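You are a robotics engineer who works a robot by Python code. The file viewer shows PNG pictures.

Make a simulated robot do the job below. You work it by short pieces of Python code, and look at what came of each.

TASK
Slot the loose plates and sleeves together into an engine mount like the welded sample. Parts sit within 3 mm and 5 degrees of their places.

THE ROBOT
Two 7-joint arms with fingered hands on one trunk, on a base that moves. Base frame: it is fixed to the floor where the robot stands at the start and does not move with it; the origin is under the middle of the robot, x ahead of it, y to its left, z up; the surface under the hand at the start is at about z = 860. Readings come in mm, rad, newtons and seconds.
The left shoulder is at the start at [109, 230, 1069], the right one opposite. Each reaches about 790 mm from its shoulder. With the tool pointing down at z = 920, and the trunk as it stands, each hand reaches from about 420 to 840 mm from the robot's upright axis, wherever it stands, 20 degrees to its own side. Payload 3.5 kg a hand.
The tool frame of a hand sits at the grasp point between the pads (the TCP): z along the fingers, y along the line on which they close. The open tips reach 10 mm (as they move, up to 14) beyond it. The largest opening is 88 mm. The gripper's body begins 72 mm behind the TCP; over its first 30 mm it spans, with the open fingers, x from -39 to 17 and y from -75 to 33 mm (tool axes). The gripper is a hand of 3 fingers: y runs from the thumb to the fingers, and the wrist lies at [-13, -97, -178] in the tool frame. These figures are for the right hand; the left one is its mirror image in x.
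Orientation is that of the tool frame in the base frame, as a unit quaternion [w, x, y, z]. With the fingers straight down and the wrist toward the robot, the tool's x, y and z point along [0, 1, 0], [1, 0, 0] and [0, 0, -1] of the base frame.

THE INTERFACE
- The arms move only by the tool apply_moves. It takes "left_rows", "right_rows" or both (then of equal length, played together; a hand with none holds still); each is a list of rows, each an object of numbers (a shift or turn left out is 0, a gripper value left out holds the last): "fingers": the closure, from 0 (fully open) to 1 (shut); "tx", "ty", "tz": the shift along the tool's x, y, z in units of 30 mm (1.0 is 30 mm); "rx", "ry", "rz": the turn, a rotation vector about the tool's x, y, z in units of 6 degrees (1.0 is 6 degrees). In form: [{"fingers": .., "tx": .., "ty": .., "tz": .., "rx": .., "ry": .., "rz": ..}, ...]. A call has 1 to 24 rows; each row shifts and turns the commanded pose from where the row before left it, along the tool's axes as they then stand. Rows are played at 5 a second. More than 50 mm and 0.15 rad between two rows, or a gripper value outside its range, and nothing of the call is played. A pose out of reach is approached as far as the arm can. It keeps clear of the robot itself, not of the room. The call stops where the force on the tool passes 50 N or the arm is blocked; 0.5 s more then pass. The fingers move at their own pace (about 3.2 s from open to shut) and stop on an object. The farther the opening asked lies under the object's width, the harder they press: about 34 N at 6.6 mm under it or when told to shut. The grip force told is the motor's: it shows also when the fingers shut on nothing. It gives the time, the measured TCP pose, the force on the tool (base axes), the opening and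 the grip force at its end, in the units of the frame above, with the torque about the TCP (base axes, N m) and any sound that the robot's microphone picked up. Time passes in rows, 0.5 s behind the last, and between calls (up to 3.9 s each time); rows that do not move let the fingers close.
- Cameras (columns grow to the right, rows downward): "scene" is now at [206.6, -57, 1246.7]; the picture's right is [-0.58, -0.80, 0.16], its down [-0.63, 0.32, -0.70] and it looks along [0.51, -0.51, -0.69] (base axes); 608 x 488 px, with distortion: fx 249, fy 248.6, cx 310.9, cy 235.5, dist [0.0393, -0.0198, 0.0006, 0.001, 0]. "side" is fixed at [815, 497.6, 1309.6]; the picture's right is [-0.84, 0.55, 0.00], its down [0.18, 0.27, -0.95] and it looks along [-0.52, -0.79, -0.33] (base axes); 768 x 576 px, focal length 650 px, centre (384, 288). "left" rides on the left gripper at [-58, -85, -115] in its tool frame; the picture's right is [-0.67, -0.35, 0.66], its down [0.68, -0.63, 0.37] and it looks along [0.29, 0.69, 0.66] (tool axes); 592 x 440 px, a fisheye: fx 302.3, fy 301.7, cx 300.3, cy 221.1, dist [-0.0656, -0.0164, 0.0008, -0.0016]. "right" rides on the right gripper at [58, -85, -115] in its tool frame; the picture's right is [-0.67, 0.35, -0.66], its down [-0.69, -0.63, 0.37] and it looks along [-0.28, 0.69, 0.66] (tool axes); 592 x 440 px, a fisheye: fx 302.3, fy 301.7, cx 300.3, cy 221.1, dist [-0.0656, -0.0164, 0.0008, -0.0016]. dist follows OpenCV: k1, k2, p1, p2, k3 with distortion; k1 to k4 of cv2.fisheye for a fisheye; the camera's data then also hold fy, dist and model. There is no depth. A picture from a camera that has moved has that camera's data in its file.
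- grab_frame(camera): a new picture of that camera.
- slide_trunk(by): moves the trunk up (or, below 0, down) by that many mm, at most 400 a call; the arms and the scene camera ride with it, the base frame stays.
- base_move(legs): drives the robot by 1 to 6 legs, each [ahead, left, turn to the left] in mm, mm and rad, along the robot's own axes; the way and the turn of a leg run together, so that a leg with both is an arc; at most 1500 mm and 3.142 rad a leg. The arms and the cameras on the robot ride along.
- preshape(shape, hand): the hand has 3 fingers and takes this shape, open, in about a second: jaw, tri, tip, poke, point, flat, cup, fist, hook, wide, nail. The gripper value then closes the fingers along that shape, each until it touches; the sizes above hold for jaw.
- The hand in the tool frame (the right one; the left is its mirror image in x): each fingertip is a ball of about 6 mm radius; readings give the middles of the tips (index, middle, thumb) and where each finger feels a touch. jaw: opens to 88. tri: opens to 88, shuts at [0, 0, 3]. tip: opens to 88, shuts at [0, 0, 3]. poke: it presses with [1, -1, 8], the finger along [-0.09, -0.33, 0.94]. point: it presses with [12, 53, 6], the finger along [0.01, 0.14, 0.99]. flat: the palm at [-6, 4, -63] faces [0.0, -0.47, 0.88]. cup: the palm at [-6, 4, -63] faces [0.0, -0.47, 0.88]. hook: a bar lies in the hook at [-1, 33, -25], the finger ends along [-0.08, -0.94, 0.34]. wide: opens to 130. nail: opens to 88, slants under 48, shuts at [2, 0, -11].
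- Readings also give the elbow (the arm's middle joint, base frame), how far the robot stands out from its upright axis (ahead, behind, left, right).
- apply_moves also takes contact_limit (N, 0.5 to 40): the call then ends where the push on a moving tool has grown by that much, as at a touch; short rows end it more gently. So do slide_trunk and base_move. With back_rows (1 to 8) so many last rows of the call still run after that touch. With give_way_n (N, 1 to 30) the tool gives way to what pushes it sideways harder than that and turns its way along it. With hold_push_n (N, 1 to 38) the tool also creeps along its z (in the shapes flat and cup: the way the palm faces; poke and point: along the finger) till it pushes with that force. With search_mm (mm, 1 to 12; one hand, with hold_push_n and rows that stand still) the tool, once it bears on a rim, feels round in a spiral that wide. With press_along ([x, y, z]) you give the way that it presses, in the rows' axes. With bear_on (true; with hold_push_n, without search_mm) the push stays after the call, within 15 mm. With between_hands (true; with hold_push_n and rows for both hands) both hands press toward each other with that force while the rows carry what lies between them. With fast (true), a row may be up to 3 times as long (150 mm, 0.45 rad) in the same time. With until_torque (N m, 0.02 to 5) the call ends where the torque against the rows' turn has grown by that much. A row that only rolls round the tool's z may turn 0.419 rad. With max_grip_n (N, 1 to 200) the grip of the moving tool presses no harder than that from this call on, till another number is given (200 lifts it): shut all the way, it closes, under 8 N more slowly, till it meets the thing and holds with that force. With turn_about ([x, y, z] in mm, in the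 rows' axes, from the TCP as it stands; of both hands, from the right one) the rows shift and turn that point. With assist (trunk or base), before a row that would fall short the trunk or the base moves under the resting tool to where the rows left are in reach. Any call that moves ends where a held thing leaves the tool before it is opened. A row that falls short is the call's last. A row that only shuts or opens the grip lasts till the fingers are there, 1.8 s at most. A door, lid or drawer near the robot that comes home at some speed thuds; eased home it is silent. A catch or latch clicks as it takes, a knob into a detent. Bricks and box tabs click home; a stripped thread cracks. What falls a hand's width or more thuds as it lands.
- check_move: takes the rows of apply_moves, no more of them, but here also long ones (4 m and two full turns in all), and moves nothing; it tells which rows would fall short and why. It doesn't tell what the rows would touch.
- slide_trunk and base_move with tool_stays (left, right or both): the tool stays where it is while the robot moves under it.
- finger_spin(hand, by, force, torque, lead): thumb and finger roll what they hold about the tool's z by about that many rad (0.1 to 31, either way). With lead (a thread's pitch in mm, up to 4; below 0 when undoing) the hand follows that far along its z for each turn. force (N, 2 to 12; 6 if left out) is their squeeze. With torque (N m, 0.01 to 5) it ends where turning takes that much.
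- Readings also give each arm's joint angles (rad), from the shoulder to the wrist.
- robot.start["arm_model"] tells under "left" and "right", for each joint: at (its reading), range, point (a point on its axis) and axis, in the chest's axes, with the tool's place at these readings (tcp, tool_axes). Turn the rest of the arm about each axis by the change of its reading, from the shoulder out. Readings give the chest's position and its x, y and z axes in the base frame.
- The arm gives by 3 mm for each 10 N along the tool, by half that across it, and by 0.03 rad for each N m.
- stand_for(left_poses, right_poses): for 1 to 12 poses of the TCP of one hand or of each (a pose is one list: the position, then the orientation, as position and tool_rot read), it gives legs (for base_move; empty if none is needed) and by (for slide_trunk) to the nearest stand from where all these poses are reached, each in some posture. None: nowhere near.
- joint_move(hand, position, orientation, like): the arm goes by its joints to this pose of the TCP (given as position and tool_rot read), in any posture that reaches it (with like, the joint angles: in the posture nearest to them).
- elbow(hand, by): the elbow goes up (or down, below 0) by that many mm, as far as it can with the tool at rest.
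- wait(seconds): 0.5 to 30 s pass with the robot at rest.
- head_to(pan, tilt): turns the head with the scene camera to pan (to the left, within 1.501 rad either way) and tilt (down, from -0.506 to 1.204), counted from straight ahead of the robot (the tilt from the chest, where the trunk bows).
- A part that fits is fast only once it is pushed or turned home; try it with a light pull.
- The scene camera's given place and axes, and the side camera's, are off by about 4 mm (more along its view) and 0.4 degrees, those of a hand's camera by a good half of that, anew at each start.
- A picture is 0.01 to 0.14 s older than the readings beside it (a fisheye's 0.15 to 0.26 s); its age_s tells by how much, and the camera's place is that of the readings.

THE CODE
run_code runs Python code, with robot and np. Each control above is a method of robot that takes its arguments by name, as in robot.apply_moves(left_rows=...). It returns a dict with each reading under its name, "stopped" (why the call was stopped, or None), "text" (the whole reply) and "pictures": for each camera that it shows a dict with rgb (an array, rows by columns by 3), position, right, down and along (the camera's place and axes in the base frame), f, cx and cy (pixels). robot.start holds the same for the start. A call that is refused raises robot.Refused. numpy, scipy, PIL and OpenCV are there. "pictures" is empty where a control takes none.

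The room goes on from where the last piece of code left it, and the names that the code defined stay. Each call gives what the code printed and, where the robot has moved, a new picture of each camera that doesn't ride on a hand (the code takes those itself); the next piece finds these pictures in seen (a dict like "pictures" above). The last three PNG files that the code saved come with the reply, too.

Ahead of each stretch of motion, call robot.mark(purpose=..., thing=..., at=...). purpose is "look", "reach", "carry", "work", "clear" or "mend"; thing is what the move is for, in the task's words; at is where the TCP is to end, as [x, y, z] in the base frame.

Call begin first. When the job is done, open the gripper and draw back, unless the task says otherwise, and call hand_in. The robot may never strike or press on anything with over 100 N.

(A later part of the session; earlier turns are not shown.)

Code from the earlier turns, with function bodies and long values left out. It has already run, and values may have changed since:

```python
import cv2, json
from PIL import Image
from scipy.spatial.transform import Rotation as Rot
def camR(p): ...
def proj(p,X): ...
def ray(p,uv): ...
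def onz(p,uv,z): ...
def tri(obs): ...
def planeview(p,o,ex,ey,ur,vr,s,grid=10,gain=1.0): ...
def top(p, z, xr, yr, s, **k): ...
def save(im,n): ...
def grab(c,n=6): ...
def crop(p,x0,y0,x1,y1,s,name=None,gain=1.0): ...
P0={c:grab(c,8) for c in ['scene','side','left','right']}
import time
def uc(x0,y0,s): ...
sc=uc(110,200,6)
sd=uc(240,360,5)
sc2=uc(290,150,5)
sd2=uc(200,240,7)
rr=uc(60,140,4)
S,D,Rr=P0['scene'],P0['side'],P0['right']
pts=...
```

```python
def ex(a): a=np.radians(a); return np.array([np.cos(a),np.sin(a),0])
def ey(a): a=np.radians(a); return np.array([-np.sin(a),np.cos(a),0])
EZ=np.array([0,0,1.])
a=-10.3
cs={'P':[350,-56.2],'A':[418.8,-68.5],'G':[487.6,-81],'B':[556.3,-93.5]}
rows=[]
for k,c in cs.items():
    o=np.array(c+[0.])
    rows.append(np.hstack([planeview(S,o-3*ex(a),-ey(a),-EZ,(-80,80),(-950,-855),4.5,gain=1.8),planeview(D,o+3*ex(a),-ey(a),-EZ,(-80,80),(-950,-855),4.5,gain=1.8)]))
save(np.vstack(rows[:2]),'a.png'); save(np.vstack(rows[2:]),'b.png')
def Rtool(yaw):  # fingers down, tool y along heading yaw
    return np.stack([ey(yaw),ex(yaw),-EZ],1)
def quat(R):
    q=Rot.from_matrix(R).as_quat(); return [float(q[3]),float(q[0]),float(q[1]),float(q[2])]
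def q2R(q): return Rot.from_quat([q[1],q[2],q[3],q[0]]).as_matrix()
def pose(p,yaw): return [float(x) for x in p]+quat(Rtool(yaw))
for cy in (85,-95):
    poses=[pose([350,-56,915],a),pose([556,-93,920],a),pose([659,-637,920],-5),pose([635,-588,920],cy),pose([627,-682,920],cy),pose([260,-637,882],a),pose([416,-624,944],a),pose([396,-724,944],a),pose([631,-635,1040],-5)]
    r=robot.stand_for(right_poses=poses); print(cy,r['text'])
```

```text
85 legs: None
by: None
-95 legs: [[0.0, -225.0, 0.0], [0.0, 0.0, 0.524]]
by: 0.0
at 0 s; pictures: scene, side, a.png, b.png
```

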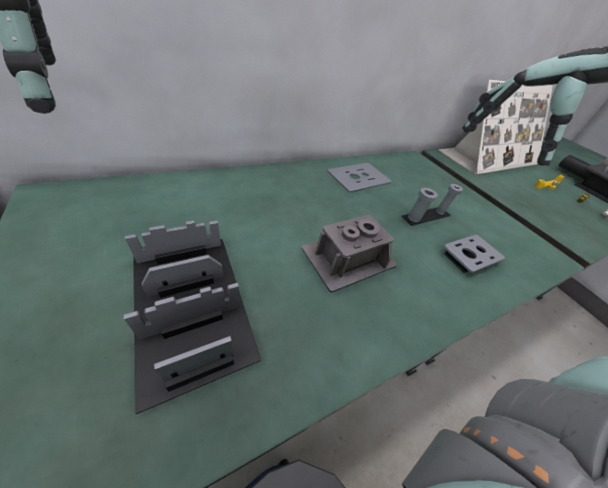

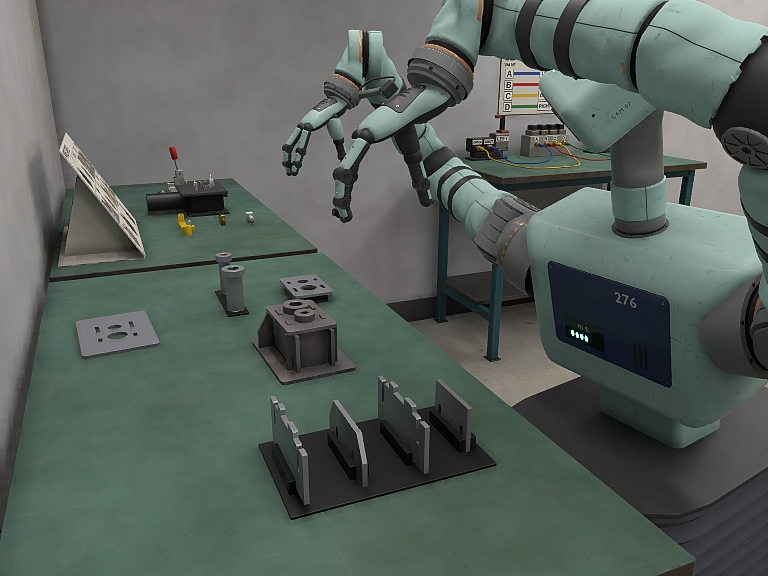

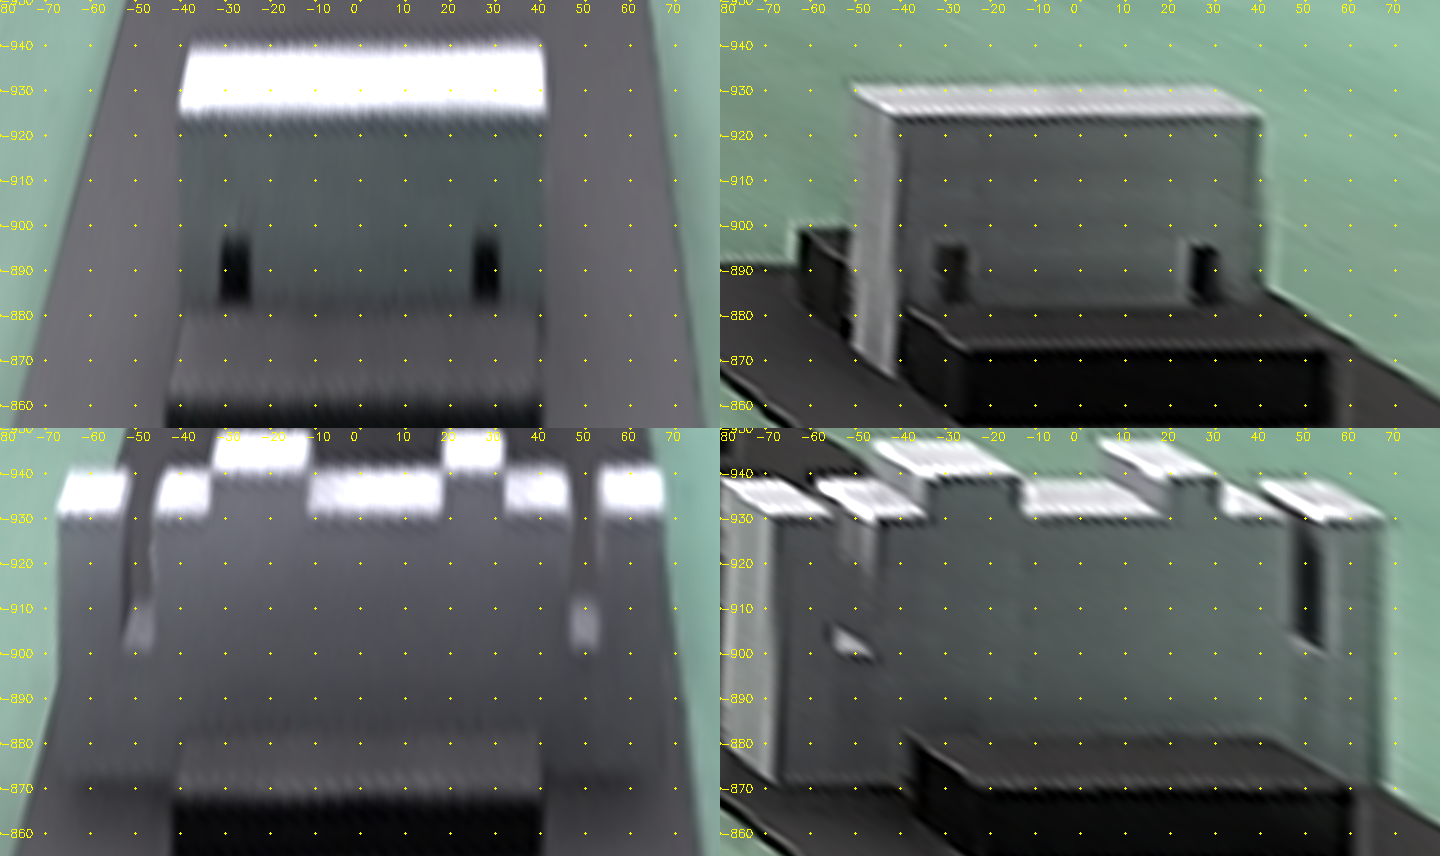

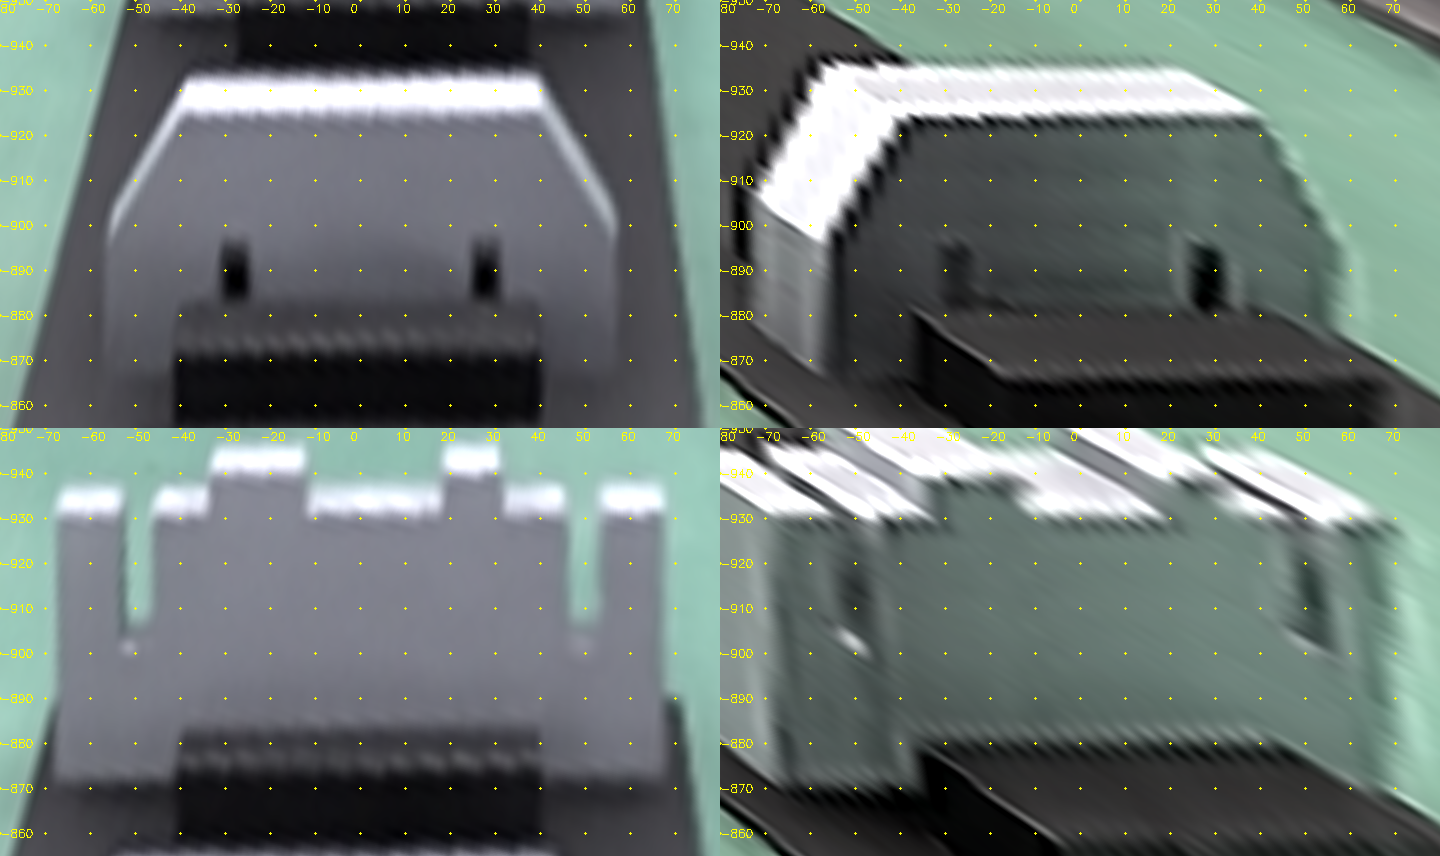

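```python
AM=robot.start['arm_model']
def fk(h,q,full=False):
    m=AM[h]; R=np.eye(3); t=np.zeros(3); axs=[];pts=[]
    for i in range(7):
        a=np.array(m['axis'][i]); a=a/np.linalg.norm(a); p=np.array(m['point'][i])
        axs.append(R@a); pts.append(R@p+t)
        Ri=cv2.Rodrigues(a*(q[i]-m['at'][i]))[0]
        t=R@(p-Ri@p)+t; R=R@Ri
    pos=R@np.array(m['tcp'])+t; Rt=R@np.array(m['tool_axes']).T
    return (pos,Rt,np.array(axs),np.array(pts)) if full else (pos,Rt)
C0=np.array(robot.start['chest position']); CR0=np.array(robot.start['chest axes']).T
p,R=fk('right',robot.start['right_joint angles']); print(C0+CR0@p,(CR0@R).round(3))
def chest(st,dz=0):
    Rz=Rot.from_euler('z',st[2],degrees=True).as_matrix()
    return Rz@(C0-[1.6,1.9,0])+[st[0],st[1],dz],Rz@CR0
def ik(h,pos,Rt,q,ch,n=60,center=0.05):
    c,CR=ch; pd=CR.T@(np.array(pos)-c); Rd=CR.T@Rt; rg=np.array(AM[h]['range']); q=np.array(q,float)
    for it in range(n):
        p,R,ax,pt=fk(h,q,True)
        e=np.r_[(pd-p)/300,cv2.Rodrigues(Rd@R.T)[0].ravel()]
        J=np.vstack([np.cross(ax,p-pt).T/300,ax.T])
        Ji=J.T@np.linalg.inv(J@J.T+1e-3*np.eye(6))
        x=(q-rg.mean(1))/(np.diff(rg)[:,0]/2)
        dq=Ji@e+(np.eye(7)-Ji@J)@(-center*x**5*(it<n-4))
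        dq*=min(1,0.3/max(np.abs(dq).max(),1e-9))
        q=np.clip(q+dq,rg[:,0]+.02,rg[:,1]-.02)
    p,R,ax,pt=fk(h,q,True)
    return q,np.linalg.norm(pd-p),np.linalg.norm(cv2.Rodrigues(Rd@R.T)[0]),c+CR@pt[3]
def simpath(h,st,wps,dz=0,q=None,verbose=True):
    ch=chest(st,dz); q=np.array(robot.start[h+'_joint angles']) if q is None else q
    p,R=fk(h,q); p=ch[0]+ch[1]@p; yaw=st[2]; rg=np.array(AM[h]['range'])
    for nm,(pp,yy) in wps:
        pp=np.array(pp,float)
        for s in np.linspace(0,1,12)[1:]:
            q,e1,e2,el=ik(h,p+(pp-p)*s,Rtool(yaw+(yy-yaw)*s),q,ch,n=10,center=0.2)
        p,yaw=pp,yy
        if verbose: print('  ',nm,q.round(2),'err %.0f %.2f'%(e1,e2),'margin %.2f'%np.minimum(q-rg[:,0],rg[:,1]-q).min(),el.round())
W=[('B',([556,-93,920],-10)),('far',([659,-637,920],-5)),('A',([419,-68,920],-10)),('near',([603,-632,920],-5)),('G',([488,-81,915],-10)),('G+',([635,-586,920],85)),('P',([350,-56,915],-10)),('P+',([627,-685,920],85)),('mid',([500,-600,1000],0)),('P-',([627,-685,920],-95)),('G-',([635,-586,920],-95)),('top',([260,-637,882],-10)),('s1',([416,-624,944],-10)),('up',([631,-635,1040],-5))]
for st in [(-60,-350,-10),(-40,-250,0),(-20,-450,-10)]:
    print(st); simpath('right',st,W)
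```

```text
[ 302.97314812 -467.99407535 1145.98736974] [[-0.002  1.     0.001]
 [ 1.     0.002 -0.001]
 [-0.001  0.001 -1.   ]]
(-60, -350, -10)
   B [-0.77  2.55  1.45  1.73  1.81 -1.59  2.78] err 577 1.21 margin 0.02 [ 140. -796. 1206.]
   far [-1.11  2.55  1.33  1.02  1.91 -0.97  0.93] err 257 0.42 margin 0.02 [ 160. -816. 1144.]
   A [-0.61  2.55  1.5   1.96  1.94 -1.63  2.98] err 523 1.17 margin 0.02 [ 124. -787. 1231.]
   near [-1.05  2.55  1.3   1.24  1.83 -0.97  1.07] err 174 0.31 margin 0.02 [ 158. -814. 1153.]
   G [-0.72  2.55  1.49  1.86  1.88 -1.67  2.96] err 551 1.23 margin 0.02 [ 136. -793. 1214.]
   G+ [-1.13  2.55  1.67  0.6   2.84 -1.68 -0.85] err 338 0.59 margin 0.02 [ 160. -815. 1149.]
   P [-0.47  2.55  1.5   2.06  1.99 -1.56  2.98] err 503 1.10 margin 0.02 [ 107. -780. 1250.]
   P+ [-1.13  2.55  1.85  0.27  2.84 -1.98 -0.94] err 353 0.63 margin 0.02 [ 158. -814. 1154.]
   mid [-0.75  2.55  1.23  1.62  1.96 -1.09  1.17] err 49 0.11 margin 0.02 [ 141. -798. 1203.]
   P- [-1.08  2.55  1.26  0.88  2.31 -2.09  2.86] err 338 0.65 margin 0.02 [ 159. -816. 1147.]
   G- [-1.01  2.55  1.21  1.    2.45 -2.09  2.98] err 375 0.69 margin 0.02 [ 157. -812. 1159.]
   top [-0.57  2.09  0.89  2.49  1.41 -1.33  2.02] err 81 0.20 margin 0.02 [  28. -872. 1167.]
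   s1 [-0.61  2.5   1.02  2.06  1.7  -1.09  1.66] err 0 0.00 margin 0.07 [ 119. -804. 1216.]
   up [-0.93  2.55  1.4   0.97  2.1  -1.24  0.89] err 219 0.38 margin 0.02 [ 153. -806. 1177.]
(-40, -250, 0)
   B [-0.87  2.55  1.42  1.67  1.82 -1.6   2.51] err 400 0.85 margin 0.02 [ 244. -659. 1189.]
   far [-1.11  2.55  1.14  0.95  2.19 -0.88  0.54] err 54 0.09 margin 0.02 [ 257. -674. 1139.]
   A [-0.72  2.55  1.46  1.97  1.96 -1.69  2.88] err 358 0.91 margin 0.02 [ 230. -652. 1214.]
   near [-0.89  2.47  0.92  1.35  2.02 -0.78  0.76] err 0 0.00 margin 0.10 [ 232. -685. 1170.]
   G [-0.82  2.55  1.44  1.83  1.87 -1.67  2.71] err 377 0.87 margin 0.02 [ 240. -656. 1197.]
   G+ [-1.13  2.55  1.92  0.39  2.84 -2.01 -0.91] err 224 0.42 margin 0.02 [ 255. -669. 1156.]
   P [-0.6   2.55  1.46  2.1   2.02 -1.64  2.98] err 347 0.91 margin 0.02 [ 216. -648. 1232.]
   P+ [-1.13  2.49  1.99  0.46  2.84 -2.05 -0.97] err 210 0.46 margin 0.02 [ 243. -680. 1159.]
   mid [-0.36  2.17  0.75  1.82  1.99 -1.09  0.96] err 0 0.00 margin 0.40 [ 143. -734. 1192.]
   P- [-1.13  2.55  1.14  0.71  2.2  -1.92  2.47] err 179 0.33 margin 0.02 [ 258. -675. 1135.]
   G- [-1.09  2.55  1.19  0.88  2.3  -2.07  2.78] err 217 0.43 margin 0.02 [ 257. -672. 1143.]
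   top [-0.56  1.03  1.02  2.49  1.7  -1.7   1.22] err 65 0.21 margin 0.02 [ -86. -755.  963.]
   s1 [-0.22  1.78  0.68  2.22  1.74 -1.42  1.38] err 0 0.00 margin 0.30 [  84. -784. 1107.]
   up [-0.86  2.55  1.15  0.97  2.29 -1.19  0.6 ] err 11 0.02 margin 0.02 [ 245. -662. 1183.]
(-20, -450, -10)
   B [-0.66  2.55  1.46  1.8   1.86 -1.58  2.98] err 643 1.34 margin 0.02 [ 170. -890. 1223.]
   far [-1.04  2.55  1.36  1.32  1.73 -1.08  1.36] err 253 0.45 margin 0.02 [ 198. -912. 1157.]
   A [-0.45  2.55  1.5   1.97  1.99 -1.53  2.98] err 597 1.20 margin 0.02 [ 144. -879. 1252.]
   near [-0.99  2.55  1.35  1.52  1.68 -1.11  1.5 ] err 189 0.37 margin 0.02 [ 196. -910. 1165.]
   G [-0.59  2.55  1.49  1.9   1.95 -1.62  2.98] err 621 1.24 margin 0.02 [ 162. -886. 1233.]
   G+ [-1.13  2.55  1.54  0.94  2.84 -1.37 -0.76] err 301 0.54 margin 0.02 [ 200. -916. 1145.]
   P [-0.29  2.55  1.51  2.05  2.04 -1.44  2.98] err 582 1.16 margin 0.02 [ 120. -871. 1271.]
   P+ [-1.13  2.55  1.61  0.78  2.84 -1.6  -0.84] err 269 0.48 margin 0.02 [ 200. -915. 1147.]
   mid [-0.72  2.55  1.35  1.8   1.89 -1.24  1.57] err 96 0.23 margin 0.02 [ 177. -894. 1211.]
   P- [-0.96  2.55  1.18  1.15  2.46 -2.06  2.98] err 314 0.58 margin 0.02 [ 194. -910. 1167.]
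   G- [-0.86  2.55  1.1   1.23  2.56 -1.93  2.98] err 364 0.66 margin 0.02 [ 189. -906. 1182.]
   top [-0.66  2.54  1.24  2.49  1.62 -1.56  2.64] err 120 0.32 margin 0.02 [ 171. -894. 1217.]
   s1 [-0.7   2.55  1.29  2.18  1.75 -1.37  2.07] err 40 0.13 margin 0.02 [ 176. -894. 1212.]
   up [-0.85  2.55  1.42  1.26  2.   -1.3   1.27] err 215 0.40 margin 0.02 [ 187. -901. 1192.]
at 0 s; pictures: none, as the robot has not moved
```

```python
def fkv(h,Q):
    m=AM[h]; N=len(Q); R=np.tile(np.eye(3),(N,1,1)); t=np.zeros((N,3)); axs=[];pts=[]
    for i in range(7):
        a=np.array(m['axis'][i]); a=a/np.linalg.norm(a); p=np.array(m['point'][i])
        axs.append(R@a); pts.append(R@p+t)
        K=np.array([[0,-a[2],a[1]],[a[2],0,-a[0]],[-a[1],a[0],0]]); d=(Q[:,i]-m['at'][i])[:,None,None]
        Ri=np.eye(3)+np.sin(d)*K+(1-np.cos(d))*(K@K)
        t=np.einsum('nij,nj->ni',R,p-Ri@p)+t; R=R@Ri
    return R@np.array(m['tcp'])+t,R@np.array(m['tool_axes']).T,np.stack(axs,1),np.stack(pts,1)
def ikall(h,pos,Rt,ch,N=150,n=40,seed=0):
    c,CR=ch; pd=CR.T@(np.array(pos)-c); Rd=CR.T@Rt; rg=np.array(AM[h]['range'])
    Q=np.random.default_rng(seed).uniform(rg[:,0],rg[:,1],(N,7))
    for it in range(n):
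        p,R,ax,pt=fkv(h,Q)
        e=np.concatenate([(pd-p)/300,Rot.from_matrix(Rd@R.transpose(0,2,1)).as_rotvec()],1)
        JT=np.concatenate([np.cross(ax,p[:,None]-pt)/300,ax],2); J=JT.transpose(0,2,1)
        dq=(JT@np.linalg.solve(J@JT+1e-3*np.eye(6),e[:,:,None]))[:,:,0]
        dq*=np.minimum(1,0.5/np.maximum(np.abs(dq).max(1),1e-9))[:,None]
        Q=np.clip(Q+dq,rg[:,0],rg[:,1])
    ok=np.linalg.norm(e,axis=1)<0.005
    Q=Q[ok]; return Q,np.minimum(Q-rg[:,0],rg[:,1]-Q).min(1) if ok.any() else np.array([]),c+pt[ok][:,3]@CR.T
def survey(h,st,W,dz=0):
    for nm,(pp,yy) in W:
        Q,m,el=ikall(h,pp,Rtool(yy) if np.isscalar(yy) else yy,chest(st,dz))
        s='  %-5s'%nm
        for sel in (Q[:,5]<0,Q[:,5]>=0):
            if sel.any():
                i=np.argmax(np.where(sel,m,-1)); s+=' | %s m%.2f ez%.0f'%(Q[i].round(1),m[i],el[i,2])
            else: s+=' | none'
        print(s)
t0=time.time()
for st in [(-60,-350,-10),(-20,-280,10),(0,-225,30)]:
    print(st); survey('right',st,W)
print(time.time()-t0)
```

```text
(-60, -350, -10)
  B     | none | none
  far   | [ 1.9  0.7 -1.6  0.9  1.8 -1.1  0.9] m0.86 ez1108 | [1.6 0.1 0.5 0.9 2.4 1.7 2.5] m0.46 ez978
  A     | none | none
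  near  | [ 1.5  0.8 -0.8  1.3  1.4 -1.7  1.1] m1.18 ez1013 | [ 2.2  0.9 -2.1  1.3 -1.6  0.8 -2.5] m0.45 ez1187
  G     | none | none
  G+    | none | none
  P     | none | none
  P+    | none | none
  mid   | [ 1.5  1.  -0.7  1.8  1.8 -2.   1.5] m0.73 ez1044 | [ 2.1  1.2 -1.5  1.8 -2.1  1.4 -2.6] m0.45 ez1172
  P-    | none | none
  G-    | none | none
  top   | none | none
  s1    | [ 1.2  1.  -0.5  2.2  1.8 -2.3  1.9] m0.33 ez990 | [ 1.6  1.3 -1.1  2.2 -2.5  1.7 -2.4] m0.31 ez1098
  up    | [ 1.8  0.7 -0.8  0.9  1.6 -1.7  1. ] m0.91 ez1099 | [1.8 0.1 0.5 0.9 2.2 2.1 2.3] m0.55 ez1039
(-20, -280, 10)
  B     | [ 2.1  0.3 -1.6  1.2  1.8 -1.8  2.3] m0.70 ez1132 | [ 2.3  0.3 -1.8  1.2 -2.1  1.5 -1.9] m0.67 ez1172
  far   | [ 0.9  1.1  0.   1.5  1.5 -1.9  1. ] m0.98 ez958 | [1.4 0.3 1.  1.6 1.9 2.2 1.7] m0.61 ez924
  A     | [ 2.5  0.2 -1.8  1.5  2.2 -1.6  2.6] m0.43 ez1224 | [ 2.4  0.2 -1.7  1.5 -2.2  1.8 -1.6] m0.59 ez1191
  near  | [ 0.6  1.5 -0.1  1.8  1.6 -1.6  1.2] m0.72 ez1021 | [1.6 0.1 1.4 1.8 1.6 2.1 1.4] m0.45 ez982
  G     | [ 2.3  0.3 -1.7  1.4  2.  -1.7  2.5] m0.55 ez1177 | [ 2.3  0.3 -1.7  1.4 -2.2  1.7 -1.7] m0.66 ez1176
  G+    | [ 1.2  1.  -0.   1.   2.4 -2.5 -0.3] m0.40 ez984 | [ 1.8  1.4 -1.6  1.  -1.1  1.7  1.2] m0.96 ez1112
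  P     | [ 2.6  0.1 -1.8  1.6  2.3 -1.6  2.7] m0.30 ez1237 | [ 2.4  0.1 -1.6  1.6 -2.2  1.9 -1.5] m0.52 ez1185
  P+    | [ 1.9  0.9  2.2  0.6 -0.6 -2.5 -1.2] m0.34 ez1103 | [ 1.7  1.4 -1.5  0.6 -1.3  2.   0.8] m0.54 ez1091
  mid   | [-0.5  1.8  1.1  2.1  1.9 -1.5  1.2] m0.44 ez1117 | [2.6 0.1 2.  2.2 1.3 1.4 1.1] m0.33 ez1251
  P-    | [ 1.4  0.2  1.   1.3 -0.6 -2.2  1.6] m0.64 ez950 | [ 2.1  1.4 -2.   1.3 -2.3  2.  -1.7] m0.53 ez1157
  G-    | [ 1.5  0.1  0.9  1.3 -0.5 -2.4  1.8] m0.47 ez948 | [ 2.1  1.2 -2.   1.3 -2.3  2.1 -1.6] m0.53 ez1159
  top   | none | none
  s1    | [-0.7  1.5  1.3  2.4  1.8 -1.6  1.5] m0.09 ez1077 | [-1.   1.5  1.5  2.4 -2.2  1.4 -2.5] m0.10 ez1112
  up    | [ 1.2  1.5 -0.4  1.5  1.9 -1.8  1.1] m0.98 ez1080 | [1.9 0.2 1.4 1.6 1.4 2.2 1.4] m0.62 ez1081
(0, -225, 30)
  B     | [ 2.4  1.  -2.   2.   1.9 -1.6  2.6] m0.40 ez1219 | [ 2.2  1.  -1.8  2.  -2.4  1.8 -1.6] m0.49 ez1189
  far   | [-0.2  1.2  1.   1.6  1.6 -1.7  0.8] m0.90 ez969 | [1.7 0.7 1.7 1.7 1.6 2.  1.1] m0.82 ez1054
  A     | [ 2.8  0.5 -2.3  2.1  2.1 -1.2  2.8] m0.14 ez1311 | [ 2.3  0.8 -1.7  2.2 -2.3  2.  -1.3] m0.35 ez1208
  near  | [-0.4  1.1  1.2  1.8  1.7 -1.7  0.9] m0.67 ez969 | [2.2 0.8 1.9 1.9 1.4 1.5 1. ] m0.65 ez1186
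  G     | [ 2.7  0.7 -2.3  2.1  2.  -1.2  2.7] m0.22 ez1295 | [ 2.4  0.9 -1.9  2.1 -2.2  1.7 -1.4] m0.43 ez1227
  G+    | [ 2.2  1.1  2.2  1.1 -1.1 -2.3 -1.7] m0.39 ez1168 | [-0.3  1.6  0.6  1.1 -1.6  2.   1. ] m0.86 ez1063
  P     | [ 2.   0.6 -1.3  2.2  2.6 -2.7 -2.4] m0.16 ez1129 | [ 2.1  0.6 -1.5  2.2 -2.5  2.4 -1.4] m0.34 ez1162
  P+    | [ 1.2  1.8 -1.8  0.5 -2.5 -2.3 -1.2] m0.39 ez1102 | [ 1.3  1.8 -1.8  0.5 -1.   2.3  0.3] m0.43 ez1103
  mid   | [-0.6  1.   1.6  2.1  2.1 -2.1  1.1] m0.38 ez990 | [2.2 0.8 1.5 2.2 1.  2.2 0.4] m0.36 ez1183
  P-    | [ 1.4  0.6  1.5  1.5 -0.9 -1.8  1. ] m0.98 ez966 | [ 1.2  2.1 -1.3  1.5 -2.3  1.9 -1.8] m0.45 ez1161
  G-    | [ 1.4  0.4  1.3  1.7 -0.9 -2.   1.1] m0.78 ez949 | [ 2.2  0.5  2.1  1.7  0.4  0.9 -2.5] m0.47 ez1175
  top   | [ 2.   1.6  1.6  2.4 -0.6 -2.3 -2. ] m0.11 ez1153 | [ 2.   1.6  1.6  2.4  0.8  2.3 -0.6] m0.11 ez1152
  s1    | [ 2.1  1.   1.6  2.4 -0.6 -2.1 -1.4] m0.15 ez1177 | [2.1 1.  1.6 2.4 1.  2.1 0.2] m0.15 ez1178
  up    | [ 2.1  0.8  1.5  1.6 -0.6 -2.  -0.7] m0.88 ez1166 | [2.  0.8 1.5 1.6 1.2 2.1 1.1] m0.80 ez1151
1.5451350212097168
at 0 s; pictures: none, as the robot has not moved
```

```python
def Rt(yaw,roll=0,pitch=0):
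    # roll>0: fingertips lean toward tool +x ; pitch>0: fingertips lean toward tool +y
    return Rtool(yaw)@Rot.from_euler('y',roll,degrees=True).as_matrix()@Rot.from_euler('x',-pitch,degrees=True).as_matrix()
print(Rt(0,30).round(2))
def marg(h,st,pp,R,ez=1010,N=50):
    Q,m,el=ikall(h,pp,R,chest(st),N=N,n=25)
    if len(Q)==0: return -1
    sel=(Q[:,5]<0)&(Q[:,4]>0)&(el[:,2]>ez)&(Q[:,0]>0.3)
    return m[sel].max() if sel.any() else -1
def stand(s,hd,d=0): # s along the table edge to the right, d back from it
    p=np.array([1.6,1.9,0])-s*ey(-10)-d*ex(-10); return (p[0],p[1],hd)
t0=time.time()
for s in (200,270,340,410):
  for hd in (0,10,20):
    st=stand(s,hd); out=''
    for roll in (0,20,35):
        L=[([556,-93,920],-10),([419,-68,920],-10),([659,-637,920],-5),([488,-81,915],-10),([350,-56,915],-10),([627,-685,920],-95),([635,-586,920],-95)]
        out+=' | '+' '.join('%4.1f'%marg('right',st,p,Rt(y,roll)) for p,y in L)
    print(s,hd,out)
print(time.time()-t0)
```

```text
[[ 0.    1.    0.  ]
 [ 0.87  0.    0.5 ]
 [ 0.5   0.   -0.87]]
200 0  |  0.7  0.4  1.1  0.6  0.3  0.6  0.4 |  0.7  0.2  0.9  0.4 -1.0  0.3  0.0 |  0.5 -1.0  0.7  0.2 -1.0  0.1 -1.0
200 10  |  0.7  0.4  1.2  0.5  0.2  0.6  0.3 |  0.5  0.0  0.8  0.3 -1.0  0.3 -1.0 |  0.3 -1.0  0.7  0.1 -1.0  0.1 -1.0
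200 20  |  0.6  0.2  0.6  0.4  0.1  0.4  0.3 |  0.4 -1.0  0.2  0.1 -1.0  0.3  0.0 |  0.2 -1.0 -1.0 -1.0 -1.0  0.1  0.1
270 0  |  0.4  0.5  0.4  0.5  0.3  0.5  0.3 |  0.7  0.3  0.3  0.5  0.1  0.1 -1.0 |  0.6  0.1  0.7  0.3 -1.0 -1.0 -1.0
270 10  |  0.7  0.5  1.1  0.6  0.3  0.4  0.2 |  0.6  0.2  0.9  0.4 -1.0  0.1 -1.0 |  0.4 -1.0  0.7  0.1 -1.0 -1.0 -1.0
270 20  |  0.7  0.3  0.8  0.5  0.2  0.4  0.2 |  0.5  0.0  0.7  0.2 -1.0  0.1  0.0 |  0.3 -1.0  0.5  0.0 -1.0 -1.0  0.0
340 0  | -1.0  0.1  0.4 -1.0  0.1  0.4  0.3 |  0.3  0.4  1.0  0.4  0.3  0.0 -1.0 |  0.5  0.2  0.4  0.5  0.0 -1.0 -1.0
340 10  |  0.3  0.4  0.2  0.4  0.3  0.3  0.2 |  0.7  0.4  0.4  0.5  0.2 -1.0  0.0 |  0.5  0.0  0.8  0.2 -1.0 -1.0 -1.0
340 20  |  0.8  0.5  1.0  0.6  0.3  0.2  0.1 |  0.6  0.1  0.9  0.4 -1.0 -1.0  0.0 |  0.3 -1.0  0.6  0.1 -1.0  0.1 -1.0
410 0  | -1.0 -1.0  0.5 -1.0 -1.0  0.3 -1.0 | -1.0  0.1  1.0 -1.0  0.1 -1.0  0.1 | -1.0  0.3  0.8  0.2  0.2 -1.0 -1.0
410 10  | -1.0 -1.0  0.4 -1.0 -1.0  0.2  0.2 | -1.0  0.4  0.4  0.4  0.3  0.0  0.0 |  0.5  0.2  0.7  0.5  0.0 -1.0 -1.0
410 20  | -1.0  0.4  0.3  0.4  0.3  0.1  0.1 |  0.7  0.4  1.0  0.5  0.2  0.0  0.0 |  0.6  0.0  0.9  0.2 -1.0 -1.0  0.0
3.15519118309021
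at 0 s; pictures: none, as the robot has not moved
```

```python
def fam(h,st,W,dz=0):
    for nm,(pp,yy) in W:
        Q,m,el=ikall(h,pp,Rtool(yy) if np.isscalar(yy) else yy,chest(st,dz),N=400)
        sel=(Q[:,5]<0)&(Q[:,4]>0); Q,m,el=Q[sel],m[sel],el[sel]
        print(nm)
        for lo in np.arange(-1.2,3,0.7):
            s=(Q[:,0]>=lo)&(Q[:,0]<lo+0.7)
            if s.any():
                i=np.argmax(np.where(s,m,-1)); print('    ',Q[i].round(1),'m%.2f'%m[i],el[i].round())
W=[('B',([556,-93,920],-10)),('far',([659,-637,920],-5)),('A',([419,-68,920],-10)),('near',([603,-632,920],-5)),('G',([488,-81,915],-10)),('P',([350,-56,915],-10)),('Pup',([350,-56,1000],-10)),('P-',([627,-685,920],-95)),('G-',([635,-586,920],-95)),('G-up',([635,-586,1000],-95))]
st=stand(200,3); print(st); fam('right',st,W)
```

```text
(np.float64(-33.129635533386065), np.float64(-195.0615506024416), 3)
B
     [ 1.6  0.1 -0.7  1.3  1.3 -2.5  2.2] m0.40 [ 370. -334.  977.]
     [ 2.1  0.4 -1.6  1.3  1.8 -1.7  2.2] m0.80 [ 376. -360. 1143.]
     [ 2.3  0.4 -1.9  1.3  1.9 -1.4  2.1] m0.64 [ 354. -341. 1187.]
far
     [-1.1  2.5  1.   0.9  2.4 -0.8  0.3] m0.05 [ 279. -611. 1141.]
     [ 1.3  1.3 -0.8  1.2  1.7 -1.3  0.7] m1.14 [ 279. -663. 1052.]
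     [ 1.6  1.4 -1.3  1.2  1.9 -1.1  0.6] m1.00 [ 275. -661. 1099.]
A
     [ 2.3  0.4 -1.6  1.7  2.  -1.8  2.7] m0.34 [ 354. -336. 1184.]
     [ 2.5  0.3 -1.8  1.7  2.  -1.6  2.6] m0.43 [ 327. -322. 1224.]
near
     [-0.8  2.3  0.8  1.3  2.1 -0.8  0.6] m0.25 [ 227. -649. 1167.]
     [ 0.9  1.1  0.   1.5  1.5 -1.8  0.8] m1.04 [ 255. -665.  959.]
     [ 0.9  1.3 -0.2  1.5  1.6 -1.6  0.8] m1.03 [ 241. -685.  997.]
     [ 1.7  1.6 -1.5  1.5  1.8 -1.   0.8] m0.92 [ 224. -688. 1123.]
     [ 2.4  1.6 -2.4  1.5  2.  -0.7  0.6] m0.19 [ 231. -663. 1179.]
G
     [ 1.6  0.1 -0.8  1.5  1.8 -2.8  2.7] m0.05 [ 372. -339.  977.]
     [ 2.2  0.4 -1.7  1.6  1.9 -1.7  2.4] m0.58 [ 364. -352. 1171.]
     [ 2.3  0.4 -1.8  1.6  1.9 -1.6  2.4] m0.62 [ 352. -343. 1194.]
P
     [ 2.3  0.3 -1.5  1.8  2.1 -2.   2.9] m0.07 [ 347. -309. 1178.]
     [ 2.7  0.2 -1.8  1.8  2.1 -1.5  2.7] m0.30 [ 280. -285. 1258.]
Pup
     [ 2.3  0.3 -1.3  1.8  2.3 -2.4  3. ] m0.01 [ 347. -323. 1188.]
     [ 2.6  0.4 -1.6  1.8  2.3 -1.8  2.7] m0.32 [ 295. -322. 1264.]
P-
     [ 1.4  0.5  0.6  0.9  0.  -2.3  1.9] m0.57 [ 377. -496.  981.]
     [ 1.9  1.2 -1.8  0.9  2.  -1.9  2.4] m0.58 [ 336. -591. 1119.]
G-
     [ 1.5  0.3  0.5  1.   0.1 -2.5  2.1] m0.33 [ 381. -437.  965.]
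     [ 2.1  1.  -2.1  1.   2.2 -1.9  2.6] m0.37 [ 354. -543. 1150.]
G-up
     [ 2.2  1.  -2.1  0.9  2.4 -2.1  2.6] m0.42 [ 347. -531. 1180.]
     [ 2.3  0.9 -2.4  0.9  2.5 -1.9  2.5] m0.16 [ 345. -511. 1199.]
at 0 s; pictures: none, as the robot has not moved
```

```python
L=[('B',[556,-93,920],-10),('A',[419,-68,920],-10),('far',[659,-637,920],-5),('P',[350,-56,915],-10),('P-',[627,-685,920],-95),('G-',[635,-586,920],-95),('top',[260,-637,882],-10),('s1',[416,-624,944],-10),('s2',[396,-724,944],-10),('up',[631,-655,1040],-10)]
print([l[0] for l in L])
for d in (0,30):
 for s in (120,150,180,210):
  for hd in (-8,0,8):
    st=stand(s,hd,d)
    print(d,s,hd,' '.join('%5.2f'%marg('right',st,p,Rt(y),ez=1080,N=300) for n,p,y in L))
```

```text
['B', 'A', 'far', 'P', 'P-', 'G-', 'top', 's1', 's2', 'up']
0 120 -8  0.78  0.49  0.62  0.31 -1.00  0.40  0.07  0.54  0.52  0.59
0 120 0  0.80  0.39  0.88  0.24  0.51  0.55 -1.00  0.31  0.29  0.84
0 120 8  0.71  0.30  0.88  0.14  0.66  0.48 -1.00  0.07  0.09  0.95
0 150 -8  0.68  0.47  0.74  0.31 -1.00  0.41  0.08  0.51  0.52  0.73
0 150 0  0.81  0.40  0.96  0.27  0.62  0.49 -1.00  0.34  0.28  0.93
0 150 8  0.72  0.33  0.96  0.14  0.65  0.42 -1.00  0.09  0.07  1.05
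0 180 -8  0.57  0.51  0.82  0.32 -1.00  0.38  0.01  0.46  0.53  0.82
0 180 0  0.79  0.45  0.96  0.29  0.67  0.45 -1.00  0.34  0.29  1.02
0 180 8  0.74  0.37  0.98  0.19  0.58  0.38 -1.00  0.12  0.06  0.97
0 210 -8  0.44  0.50  0.88  0.37 -1.00  0.26 -1.00  0.39  0.55  0.89
0 210 0  0.68  0.48  0.99  0.32  0.58  0.41 -1.00  0.29  0.30  1.08
0 210 8  0.76  0.41  0.99  0.24  0.52  0.33 -1.00  0.17  0.06  1.05
30 120 -8  0.75  0.56 -1.00  0.38 -1.00 -1.00  0.17  0.69  0.62 -1.00
30 120 0  0.90  0.44  0.53  0.31 -1.00  0.39 -1.00  0.41  0.39  0.48
30 120 8  0.79  0.39  0.77  0.17  0.28  0.60 -1.00  0.17  0.19  0.72
30 150 -8  0.64  0.56 -1.00  0.39 -1.00 -1.00  0.16  0.61  0.62 -1.00
30 150 0  0.87  0.48  0.68  0.34 -1.00  0.43 -1.00  0.44  0.38  0.66
30 150 8  0.81  0.41  0.83  0.21  0.50  0.55 -1.00  0.19  0.17  0.85
30 180 -8  0.52  0.60  0.36  0.39 -1.00 -1.00  0.09  0.54  0.63  0.39
30 180 0  0.77  0.52  0.79  0.35 -1.00  0.43 -1.00  0.44  0.39  0.77
30 180 8  0.83  0.45  0.96  0.25  0.61  0.49 -1.00  0.22  0.16  0.94
30 210 -8  0.37  0.50  0.50  0.44 -1.00 -1.00  0.02  0.49  0.72  0.54
30 210 0  0.65  0.54  0.86  0.39 -1.00  0.38 -1.00  0.40  0.40  0.85
30 210 8  0.86  0.48  0.99  0.31  0.67  0.45 -1.00  0.26  0.16  1.01
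at 0 s; pictures: none, as the robot has not moved
```

```python
from scipy.spatial.transform import Slerp
ST=dict(robot.start)
def upd(r):
    for k,v in r.items():
        if k!='pictures': ST[k]=v
    return r
def cur(h='right'): return np.array(ST[h+'_position'],float),q2R(ST[h+'_tool_rot'])
def show(r=None,h='right'):
    p,R=cur(h); yaw=np.degrees(np.arctan2(R[1,1],R[0,1]))
    print('t',ST['time_s'],'stop',ST['stopped'],'pos',p,'yaw %.1f'%yaw,'zax',R[:,2].round(3),'F',ST[h+'_wrist_force'],'T',ST[h+'_ft_torque'],'gap',ST[h+'_finger_gap'],'grip',ST[h+'_grip_force'],'\n   q',ST[h+'_joint angles'],'elbow',ST[h+'_elbow'],'tips',ST[h+'_fingertips'])
def torows(p,R,poses,fing=None):
    rows=[]
    for i,(p2,R2) in enumerate(poses):
        t=R.T@(p2-p)/30; w=Rot.from_matrix(R.T@R2).as_rotvec(degrees=True)/6
        row=dict(tx=t[0],ty=t[1],tz=t[2],rx=w[0],ry=w[1],rz=w[2]); row={k:float(v) for k,v in row.items()}
        f=fing[i] if isinstance(fing,(list,np.ndarray)) else fing
        if f is not None: row['fingers']=float(f)
        rows.append(row); p,R=p2,R2
    return rows
def path(p,R,wps,step=35,blend=30,n=None,astep=0.11):
    Ps=[p]+[np.array(w[0],float) for w in wps]; Rs=[R]+[w[1] for w in wps]
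    L=[max(np.linalg.norm(Ps[i+1]-Ps[i]),Rot.from_matrix(Rs[i].T@Rs[i+1]).magnitude()*step/astep,1e-3) for i in range(len(wps))]
    s=np.r_[0,np.cumsum(L)]; N=int(s[-1]*2)+20; ss=np.linspace(0,s[-1],N)
    X=np.stack([np.interp(ss,s,[q[k] for q in Ps]) for k in range(3)],1)
    V=(Rot.from_matrix(R).inv()*Slerp(s,Rot.from_matrix(Rs))(ss)).as_rotvec(); Y=np.hstack([X,V])
    k=min(int(blend/(ss[1]-ss[0])),N-2)
    if len(wps)>1 and k>0:
        Yp=np.vstack([2*Y[0]-Y[k:0:-1],Y,2*Y[-1]-Y[-2:-k-2:-1]])
        Y=np.stack([np.convolve(Yp[:,j],np.ones(2*k+1)/(2*k+1),'valid') for j in range(6)],1)
    if n is None:
        n=int(np.ceil(s[-1]/step)); n+=2 if n>2 else (1 if n>1 else 0)
    w=np.array([min(1,(i+1)/3,(n-i)/3) for i in range(n)]); u=np.cumsum(w)/w.sum()*s[-1]
    Z=np.stack([np.interp(u,ss,Y[:,j]) for j in range(6)],1)
    return [(z[:3],R@Rot.from_rotvec(z[3:]).as_matrix()) for z in Z]
def go(wps,h='right',fing=None,check=False,step=35,blend=30,n=None,frm=None,still=0,**kw):
    p,R=cur(h) if frm is None else frm
    ps=path(p,R,wps,step,blend,n); ps+=[ps[-1]]*still
    rows=torows(p,R,ps,fing)
    if check:
        r=robot.check_move(**{h+'_rows':rows}); print(len(rows),r['text']); return r
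    r=upd(robot.apply_moves(**{h+'_rows':rows},**kw)); show(r,h); return r
robot.mark(purpose='reach',thing='stand between the plate rack and the base plate',at=[277,-637,1144])
r=upd(robot.base_move(legs=[[-29,-168,0.035]])); print(r['text'])
go([([280,220,1150],Rt(35))],h='left',check=True)
```

```text
time_s: 2.1
left_position: [441.6, -188.7, 1176.6]
left_tool_rot: [-0.001, 0.696, 0.718, 0.001]
left_wrist_force: [0.2, -0.2, 0.3]
left_ft_torque: [0.01, 0.03, 0.01]
left_finger_gap: 87.9
left_grip_force: 0.1
left_shape: jaw
left_fingertips: [[-4.8, 49.1, 2.2], [9.4, 49.9, 3.5], [0.2, -50.0, 1.2]]
left_joint angles: [2.588, 0.752, -1.354, 1.566, 2.4, -2.037, 2.065]
left_elbow: [284.1, 94.8, 1281.3]
right_position: [295.0, -632.4, 1142.9]
right_tool_rot: [0.0, 0.695, 0.719, 0.0]
right_wrist_force: [-1.0, -0.2, -0.4]
right_ft_torque: [0.0, 0.01, -0.02]
right_finger_gap: 87.7
right_grip_force: 0.1
right_shape: jaw
right_fingertips: [[4.7, 49.2, 1.8], [-9.6, 50.0, 2.7], [0.2, -50.9, 0.9]]
right_joint angles: [-0.929, 1.496, 2.047, 1.901, 2.656, -2.129, 0.995]
right_elbow: [5.1, -699.4, 1111.5]
trunk travel left (down, up): [-132.0, 322.0]
robot x, y, heading: [-26.2, -174.5, 0.03]
stands out: [530.0, 241.0, 314.0, 596.0]
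chest position: [28.9, -173.1, 1046.7]
chest axes: [[0.9618, 0.0321, -0.2718], [-0.0329, 0.9995, 0.0017], [0.2717, 0.0073, 0.9624]]
head pan, tilt: [-0.649, 0.553]
15 left hand would fall short: row 12, 13, 14, 15 (row 12: joint 1, 5 at its end (1 is at the shoulder); short by 24.0 mm and 0.035 rad; another posture of the arm reaches the last pose; with assist the robot looks for a place from which the rows are in reach)
left fingertips at the last pose, as now bent (base frame): [[320.0, 245.0, 1149.0], [313.0, 257.0, 1148.0], [237.0, 192.0, 1150.0]]
at 2 s; pictures: scene, side
```

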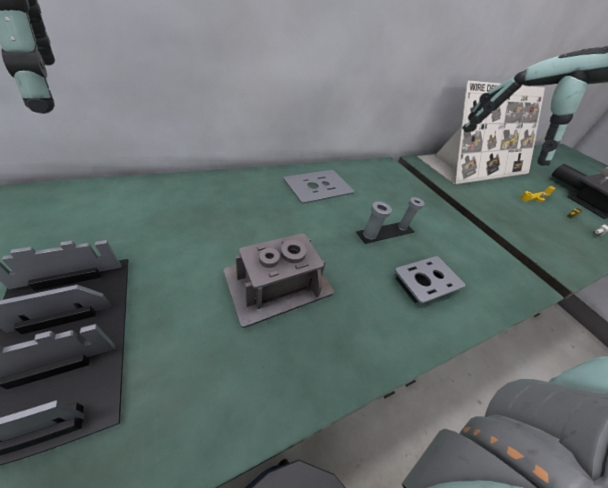

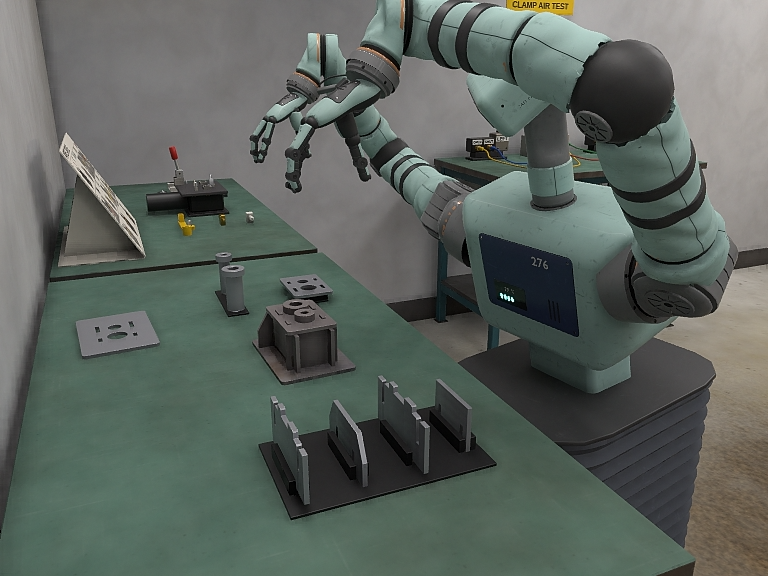

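```python
P1={c:grab(c,8) for c in ['scene','side','left','right']}
crop(P1['right'],0,0,592,440,2,'a.png'); crop(P1['left'],0,0,592,440,2,'b.png')
for p,y in (([400,210,1130],10),([380,210,1130],20),([420,180,1150],5)):
    go([(p,Rt(y))],h='left',check=True)
def chnow(): return np.array(ST['chest position']),np.array(ST['chest axes']).T
Q,m,el=ikall('right',[556,-93,1010],Rt(-10.3),chnow(),N=600)
sel=(Q[:,5]<0)&(Q[:,4]>0)&(Q[:,0]>1); i=np.argmax(np.where(sel,m,-1)); print(Q[i].round(2),m[i],el[i])
q0=np.array(ST['right_joint angles']); c,CR=chnow()
for s in np.linspace(0,1,11):
    p,R,ax,pt=fk('right',q0+(Q[i]-q0)*s,True); print((c+CR@p).round(),(c+CR@pt[3]).round(),(c+CR@pt[5]).round())
```

```text
14 every row is in reach
left fingertips at the last pose, as now bent (base frame): [[447.0, 215.0, 1129.0], [446.0, 229.0, 1128.0], [349.0, 202.0, 1130.0]]
14 every row is in reach
left fingertips at the last pose, as now bent (base frame): [[425.0, 223.0, 1129.0], [421.0, 237.0, 1128.0], [330.0, 194.0, 1131.0]]
13 every row is in reach
left fingertips at the last pose, as now bent (base frame): [[467.0, 181.0, 1149.0], [467.0, 195.0, 1148.0], [368.0, 177.0, 1150.0]]
[ 2.16  0.47 -1.34  1.35  1.91 -1.97  2.18] 0.8054459985623037 [ 379.02101378 -362.9146353  1161.41680911]
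[ 293. -630. 1146.] [   7. -699. 1114.] [ 196. -646. 1324.]
[ 301. -670. 1105.] [   5. -706. 1060.] [ 196. -709. 1274.]
[ 329. -685. 1048.] [  26. -708. 1001.] [ 222. -754. 1206.]
[ 380. -665.  990.] [  72. -699.  947.] [ 280. -767. 1134.]
[ 445. -605.  946.] [ 137. -679.  910.] [ 363. -736. 1077.]
[ 506. -509.  927.] [ 212. -644.  897.] [ 453. -660. 1053.]
[ 546. -393.  931.] [ 286. -598.  911.] [ 524. -545. 1063.]
[ 558. -277.  946.] [ 348. -541.  952.] [ 557. -411. 1099.]
[ 552. -182.  962.] [ 387. -480. 1013.] [ 547. -279. 1141.]
[ 546. -121.  978.] [ 398. -419. 1086.] [ 506. -167. 1171.]
[ 556.  -93. 1010.] [ 379. -363. 1161.] [ 458.  -88. 1188.]
at 2 s; pictures: scene, side, a.png, b.png
```

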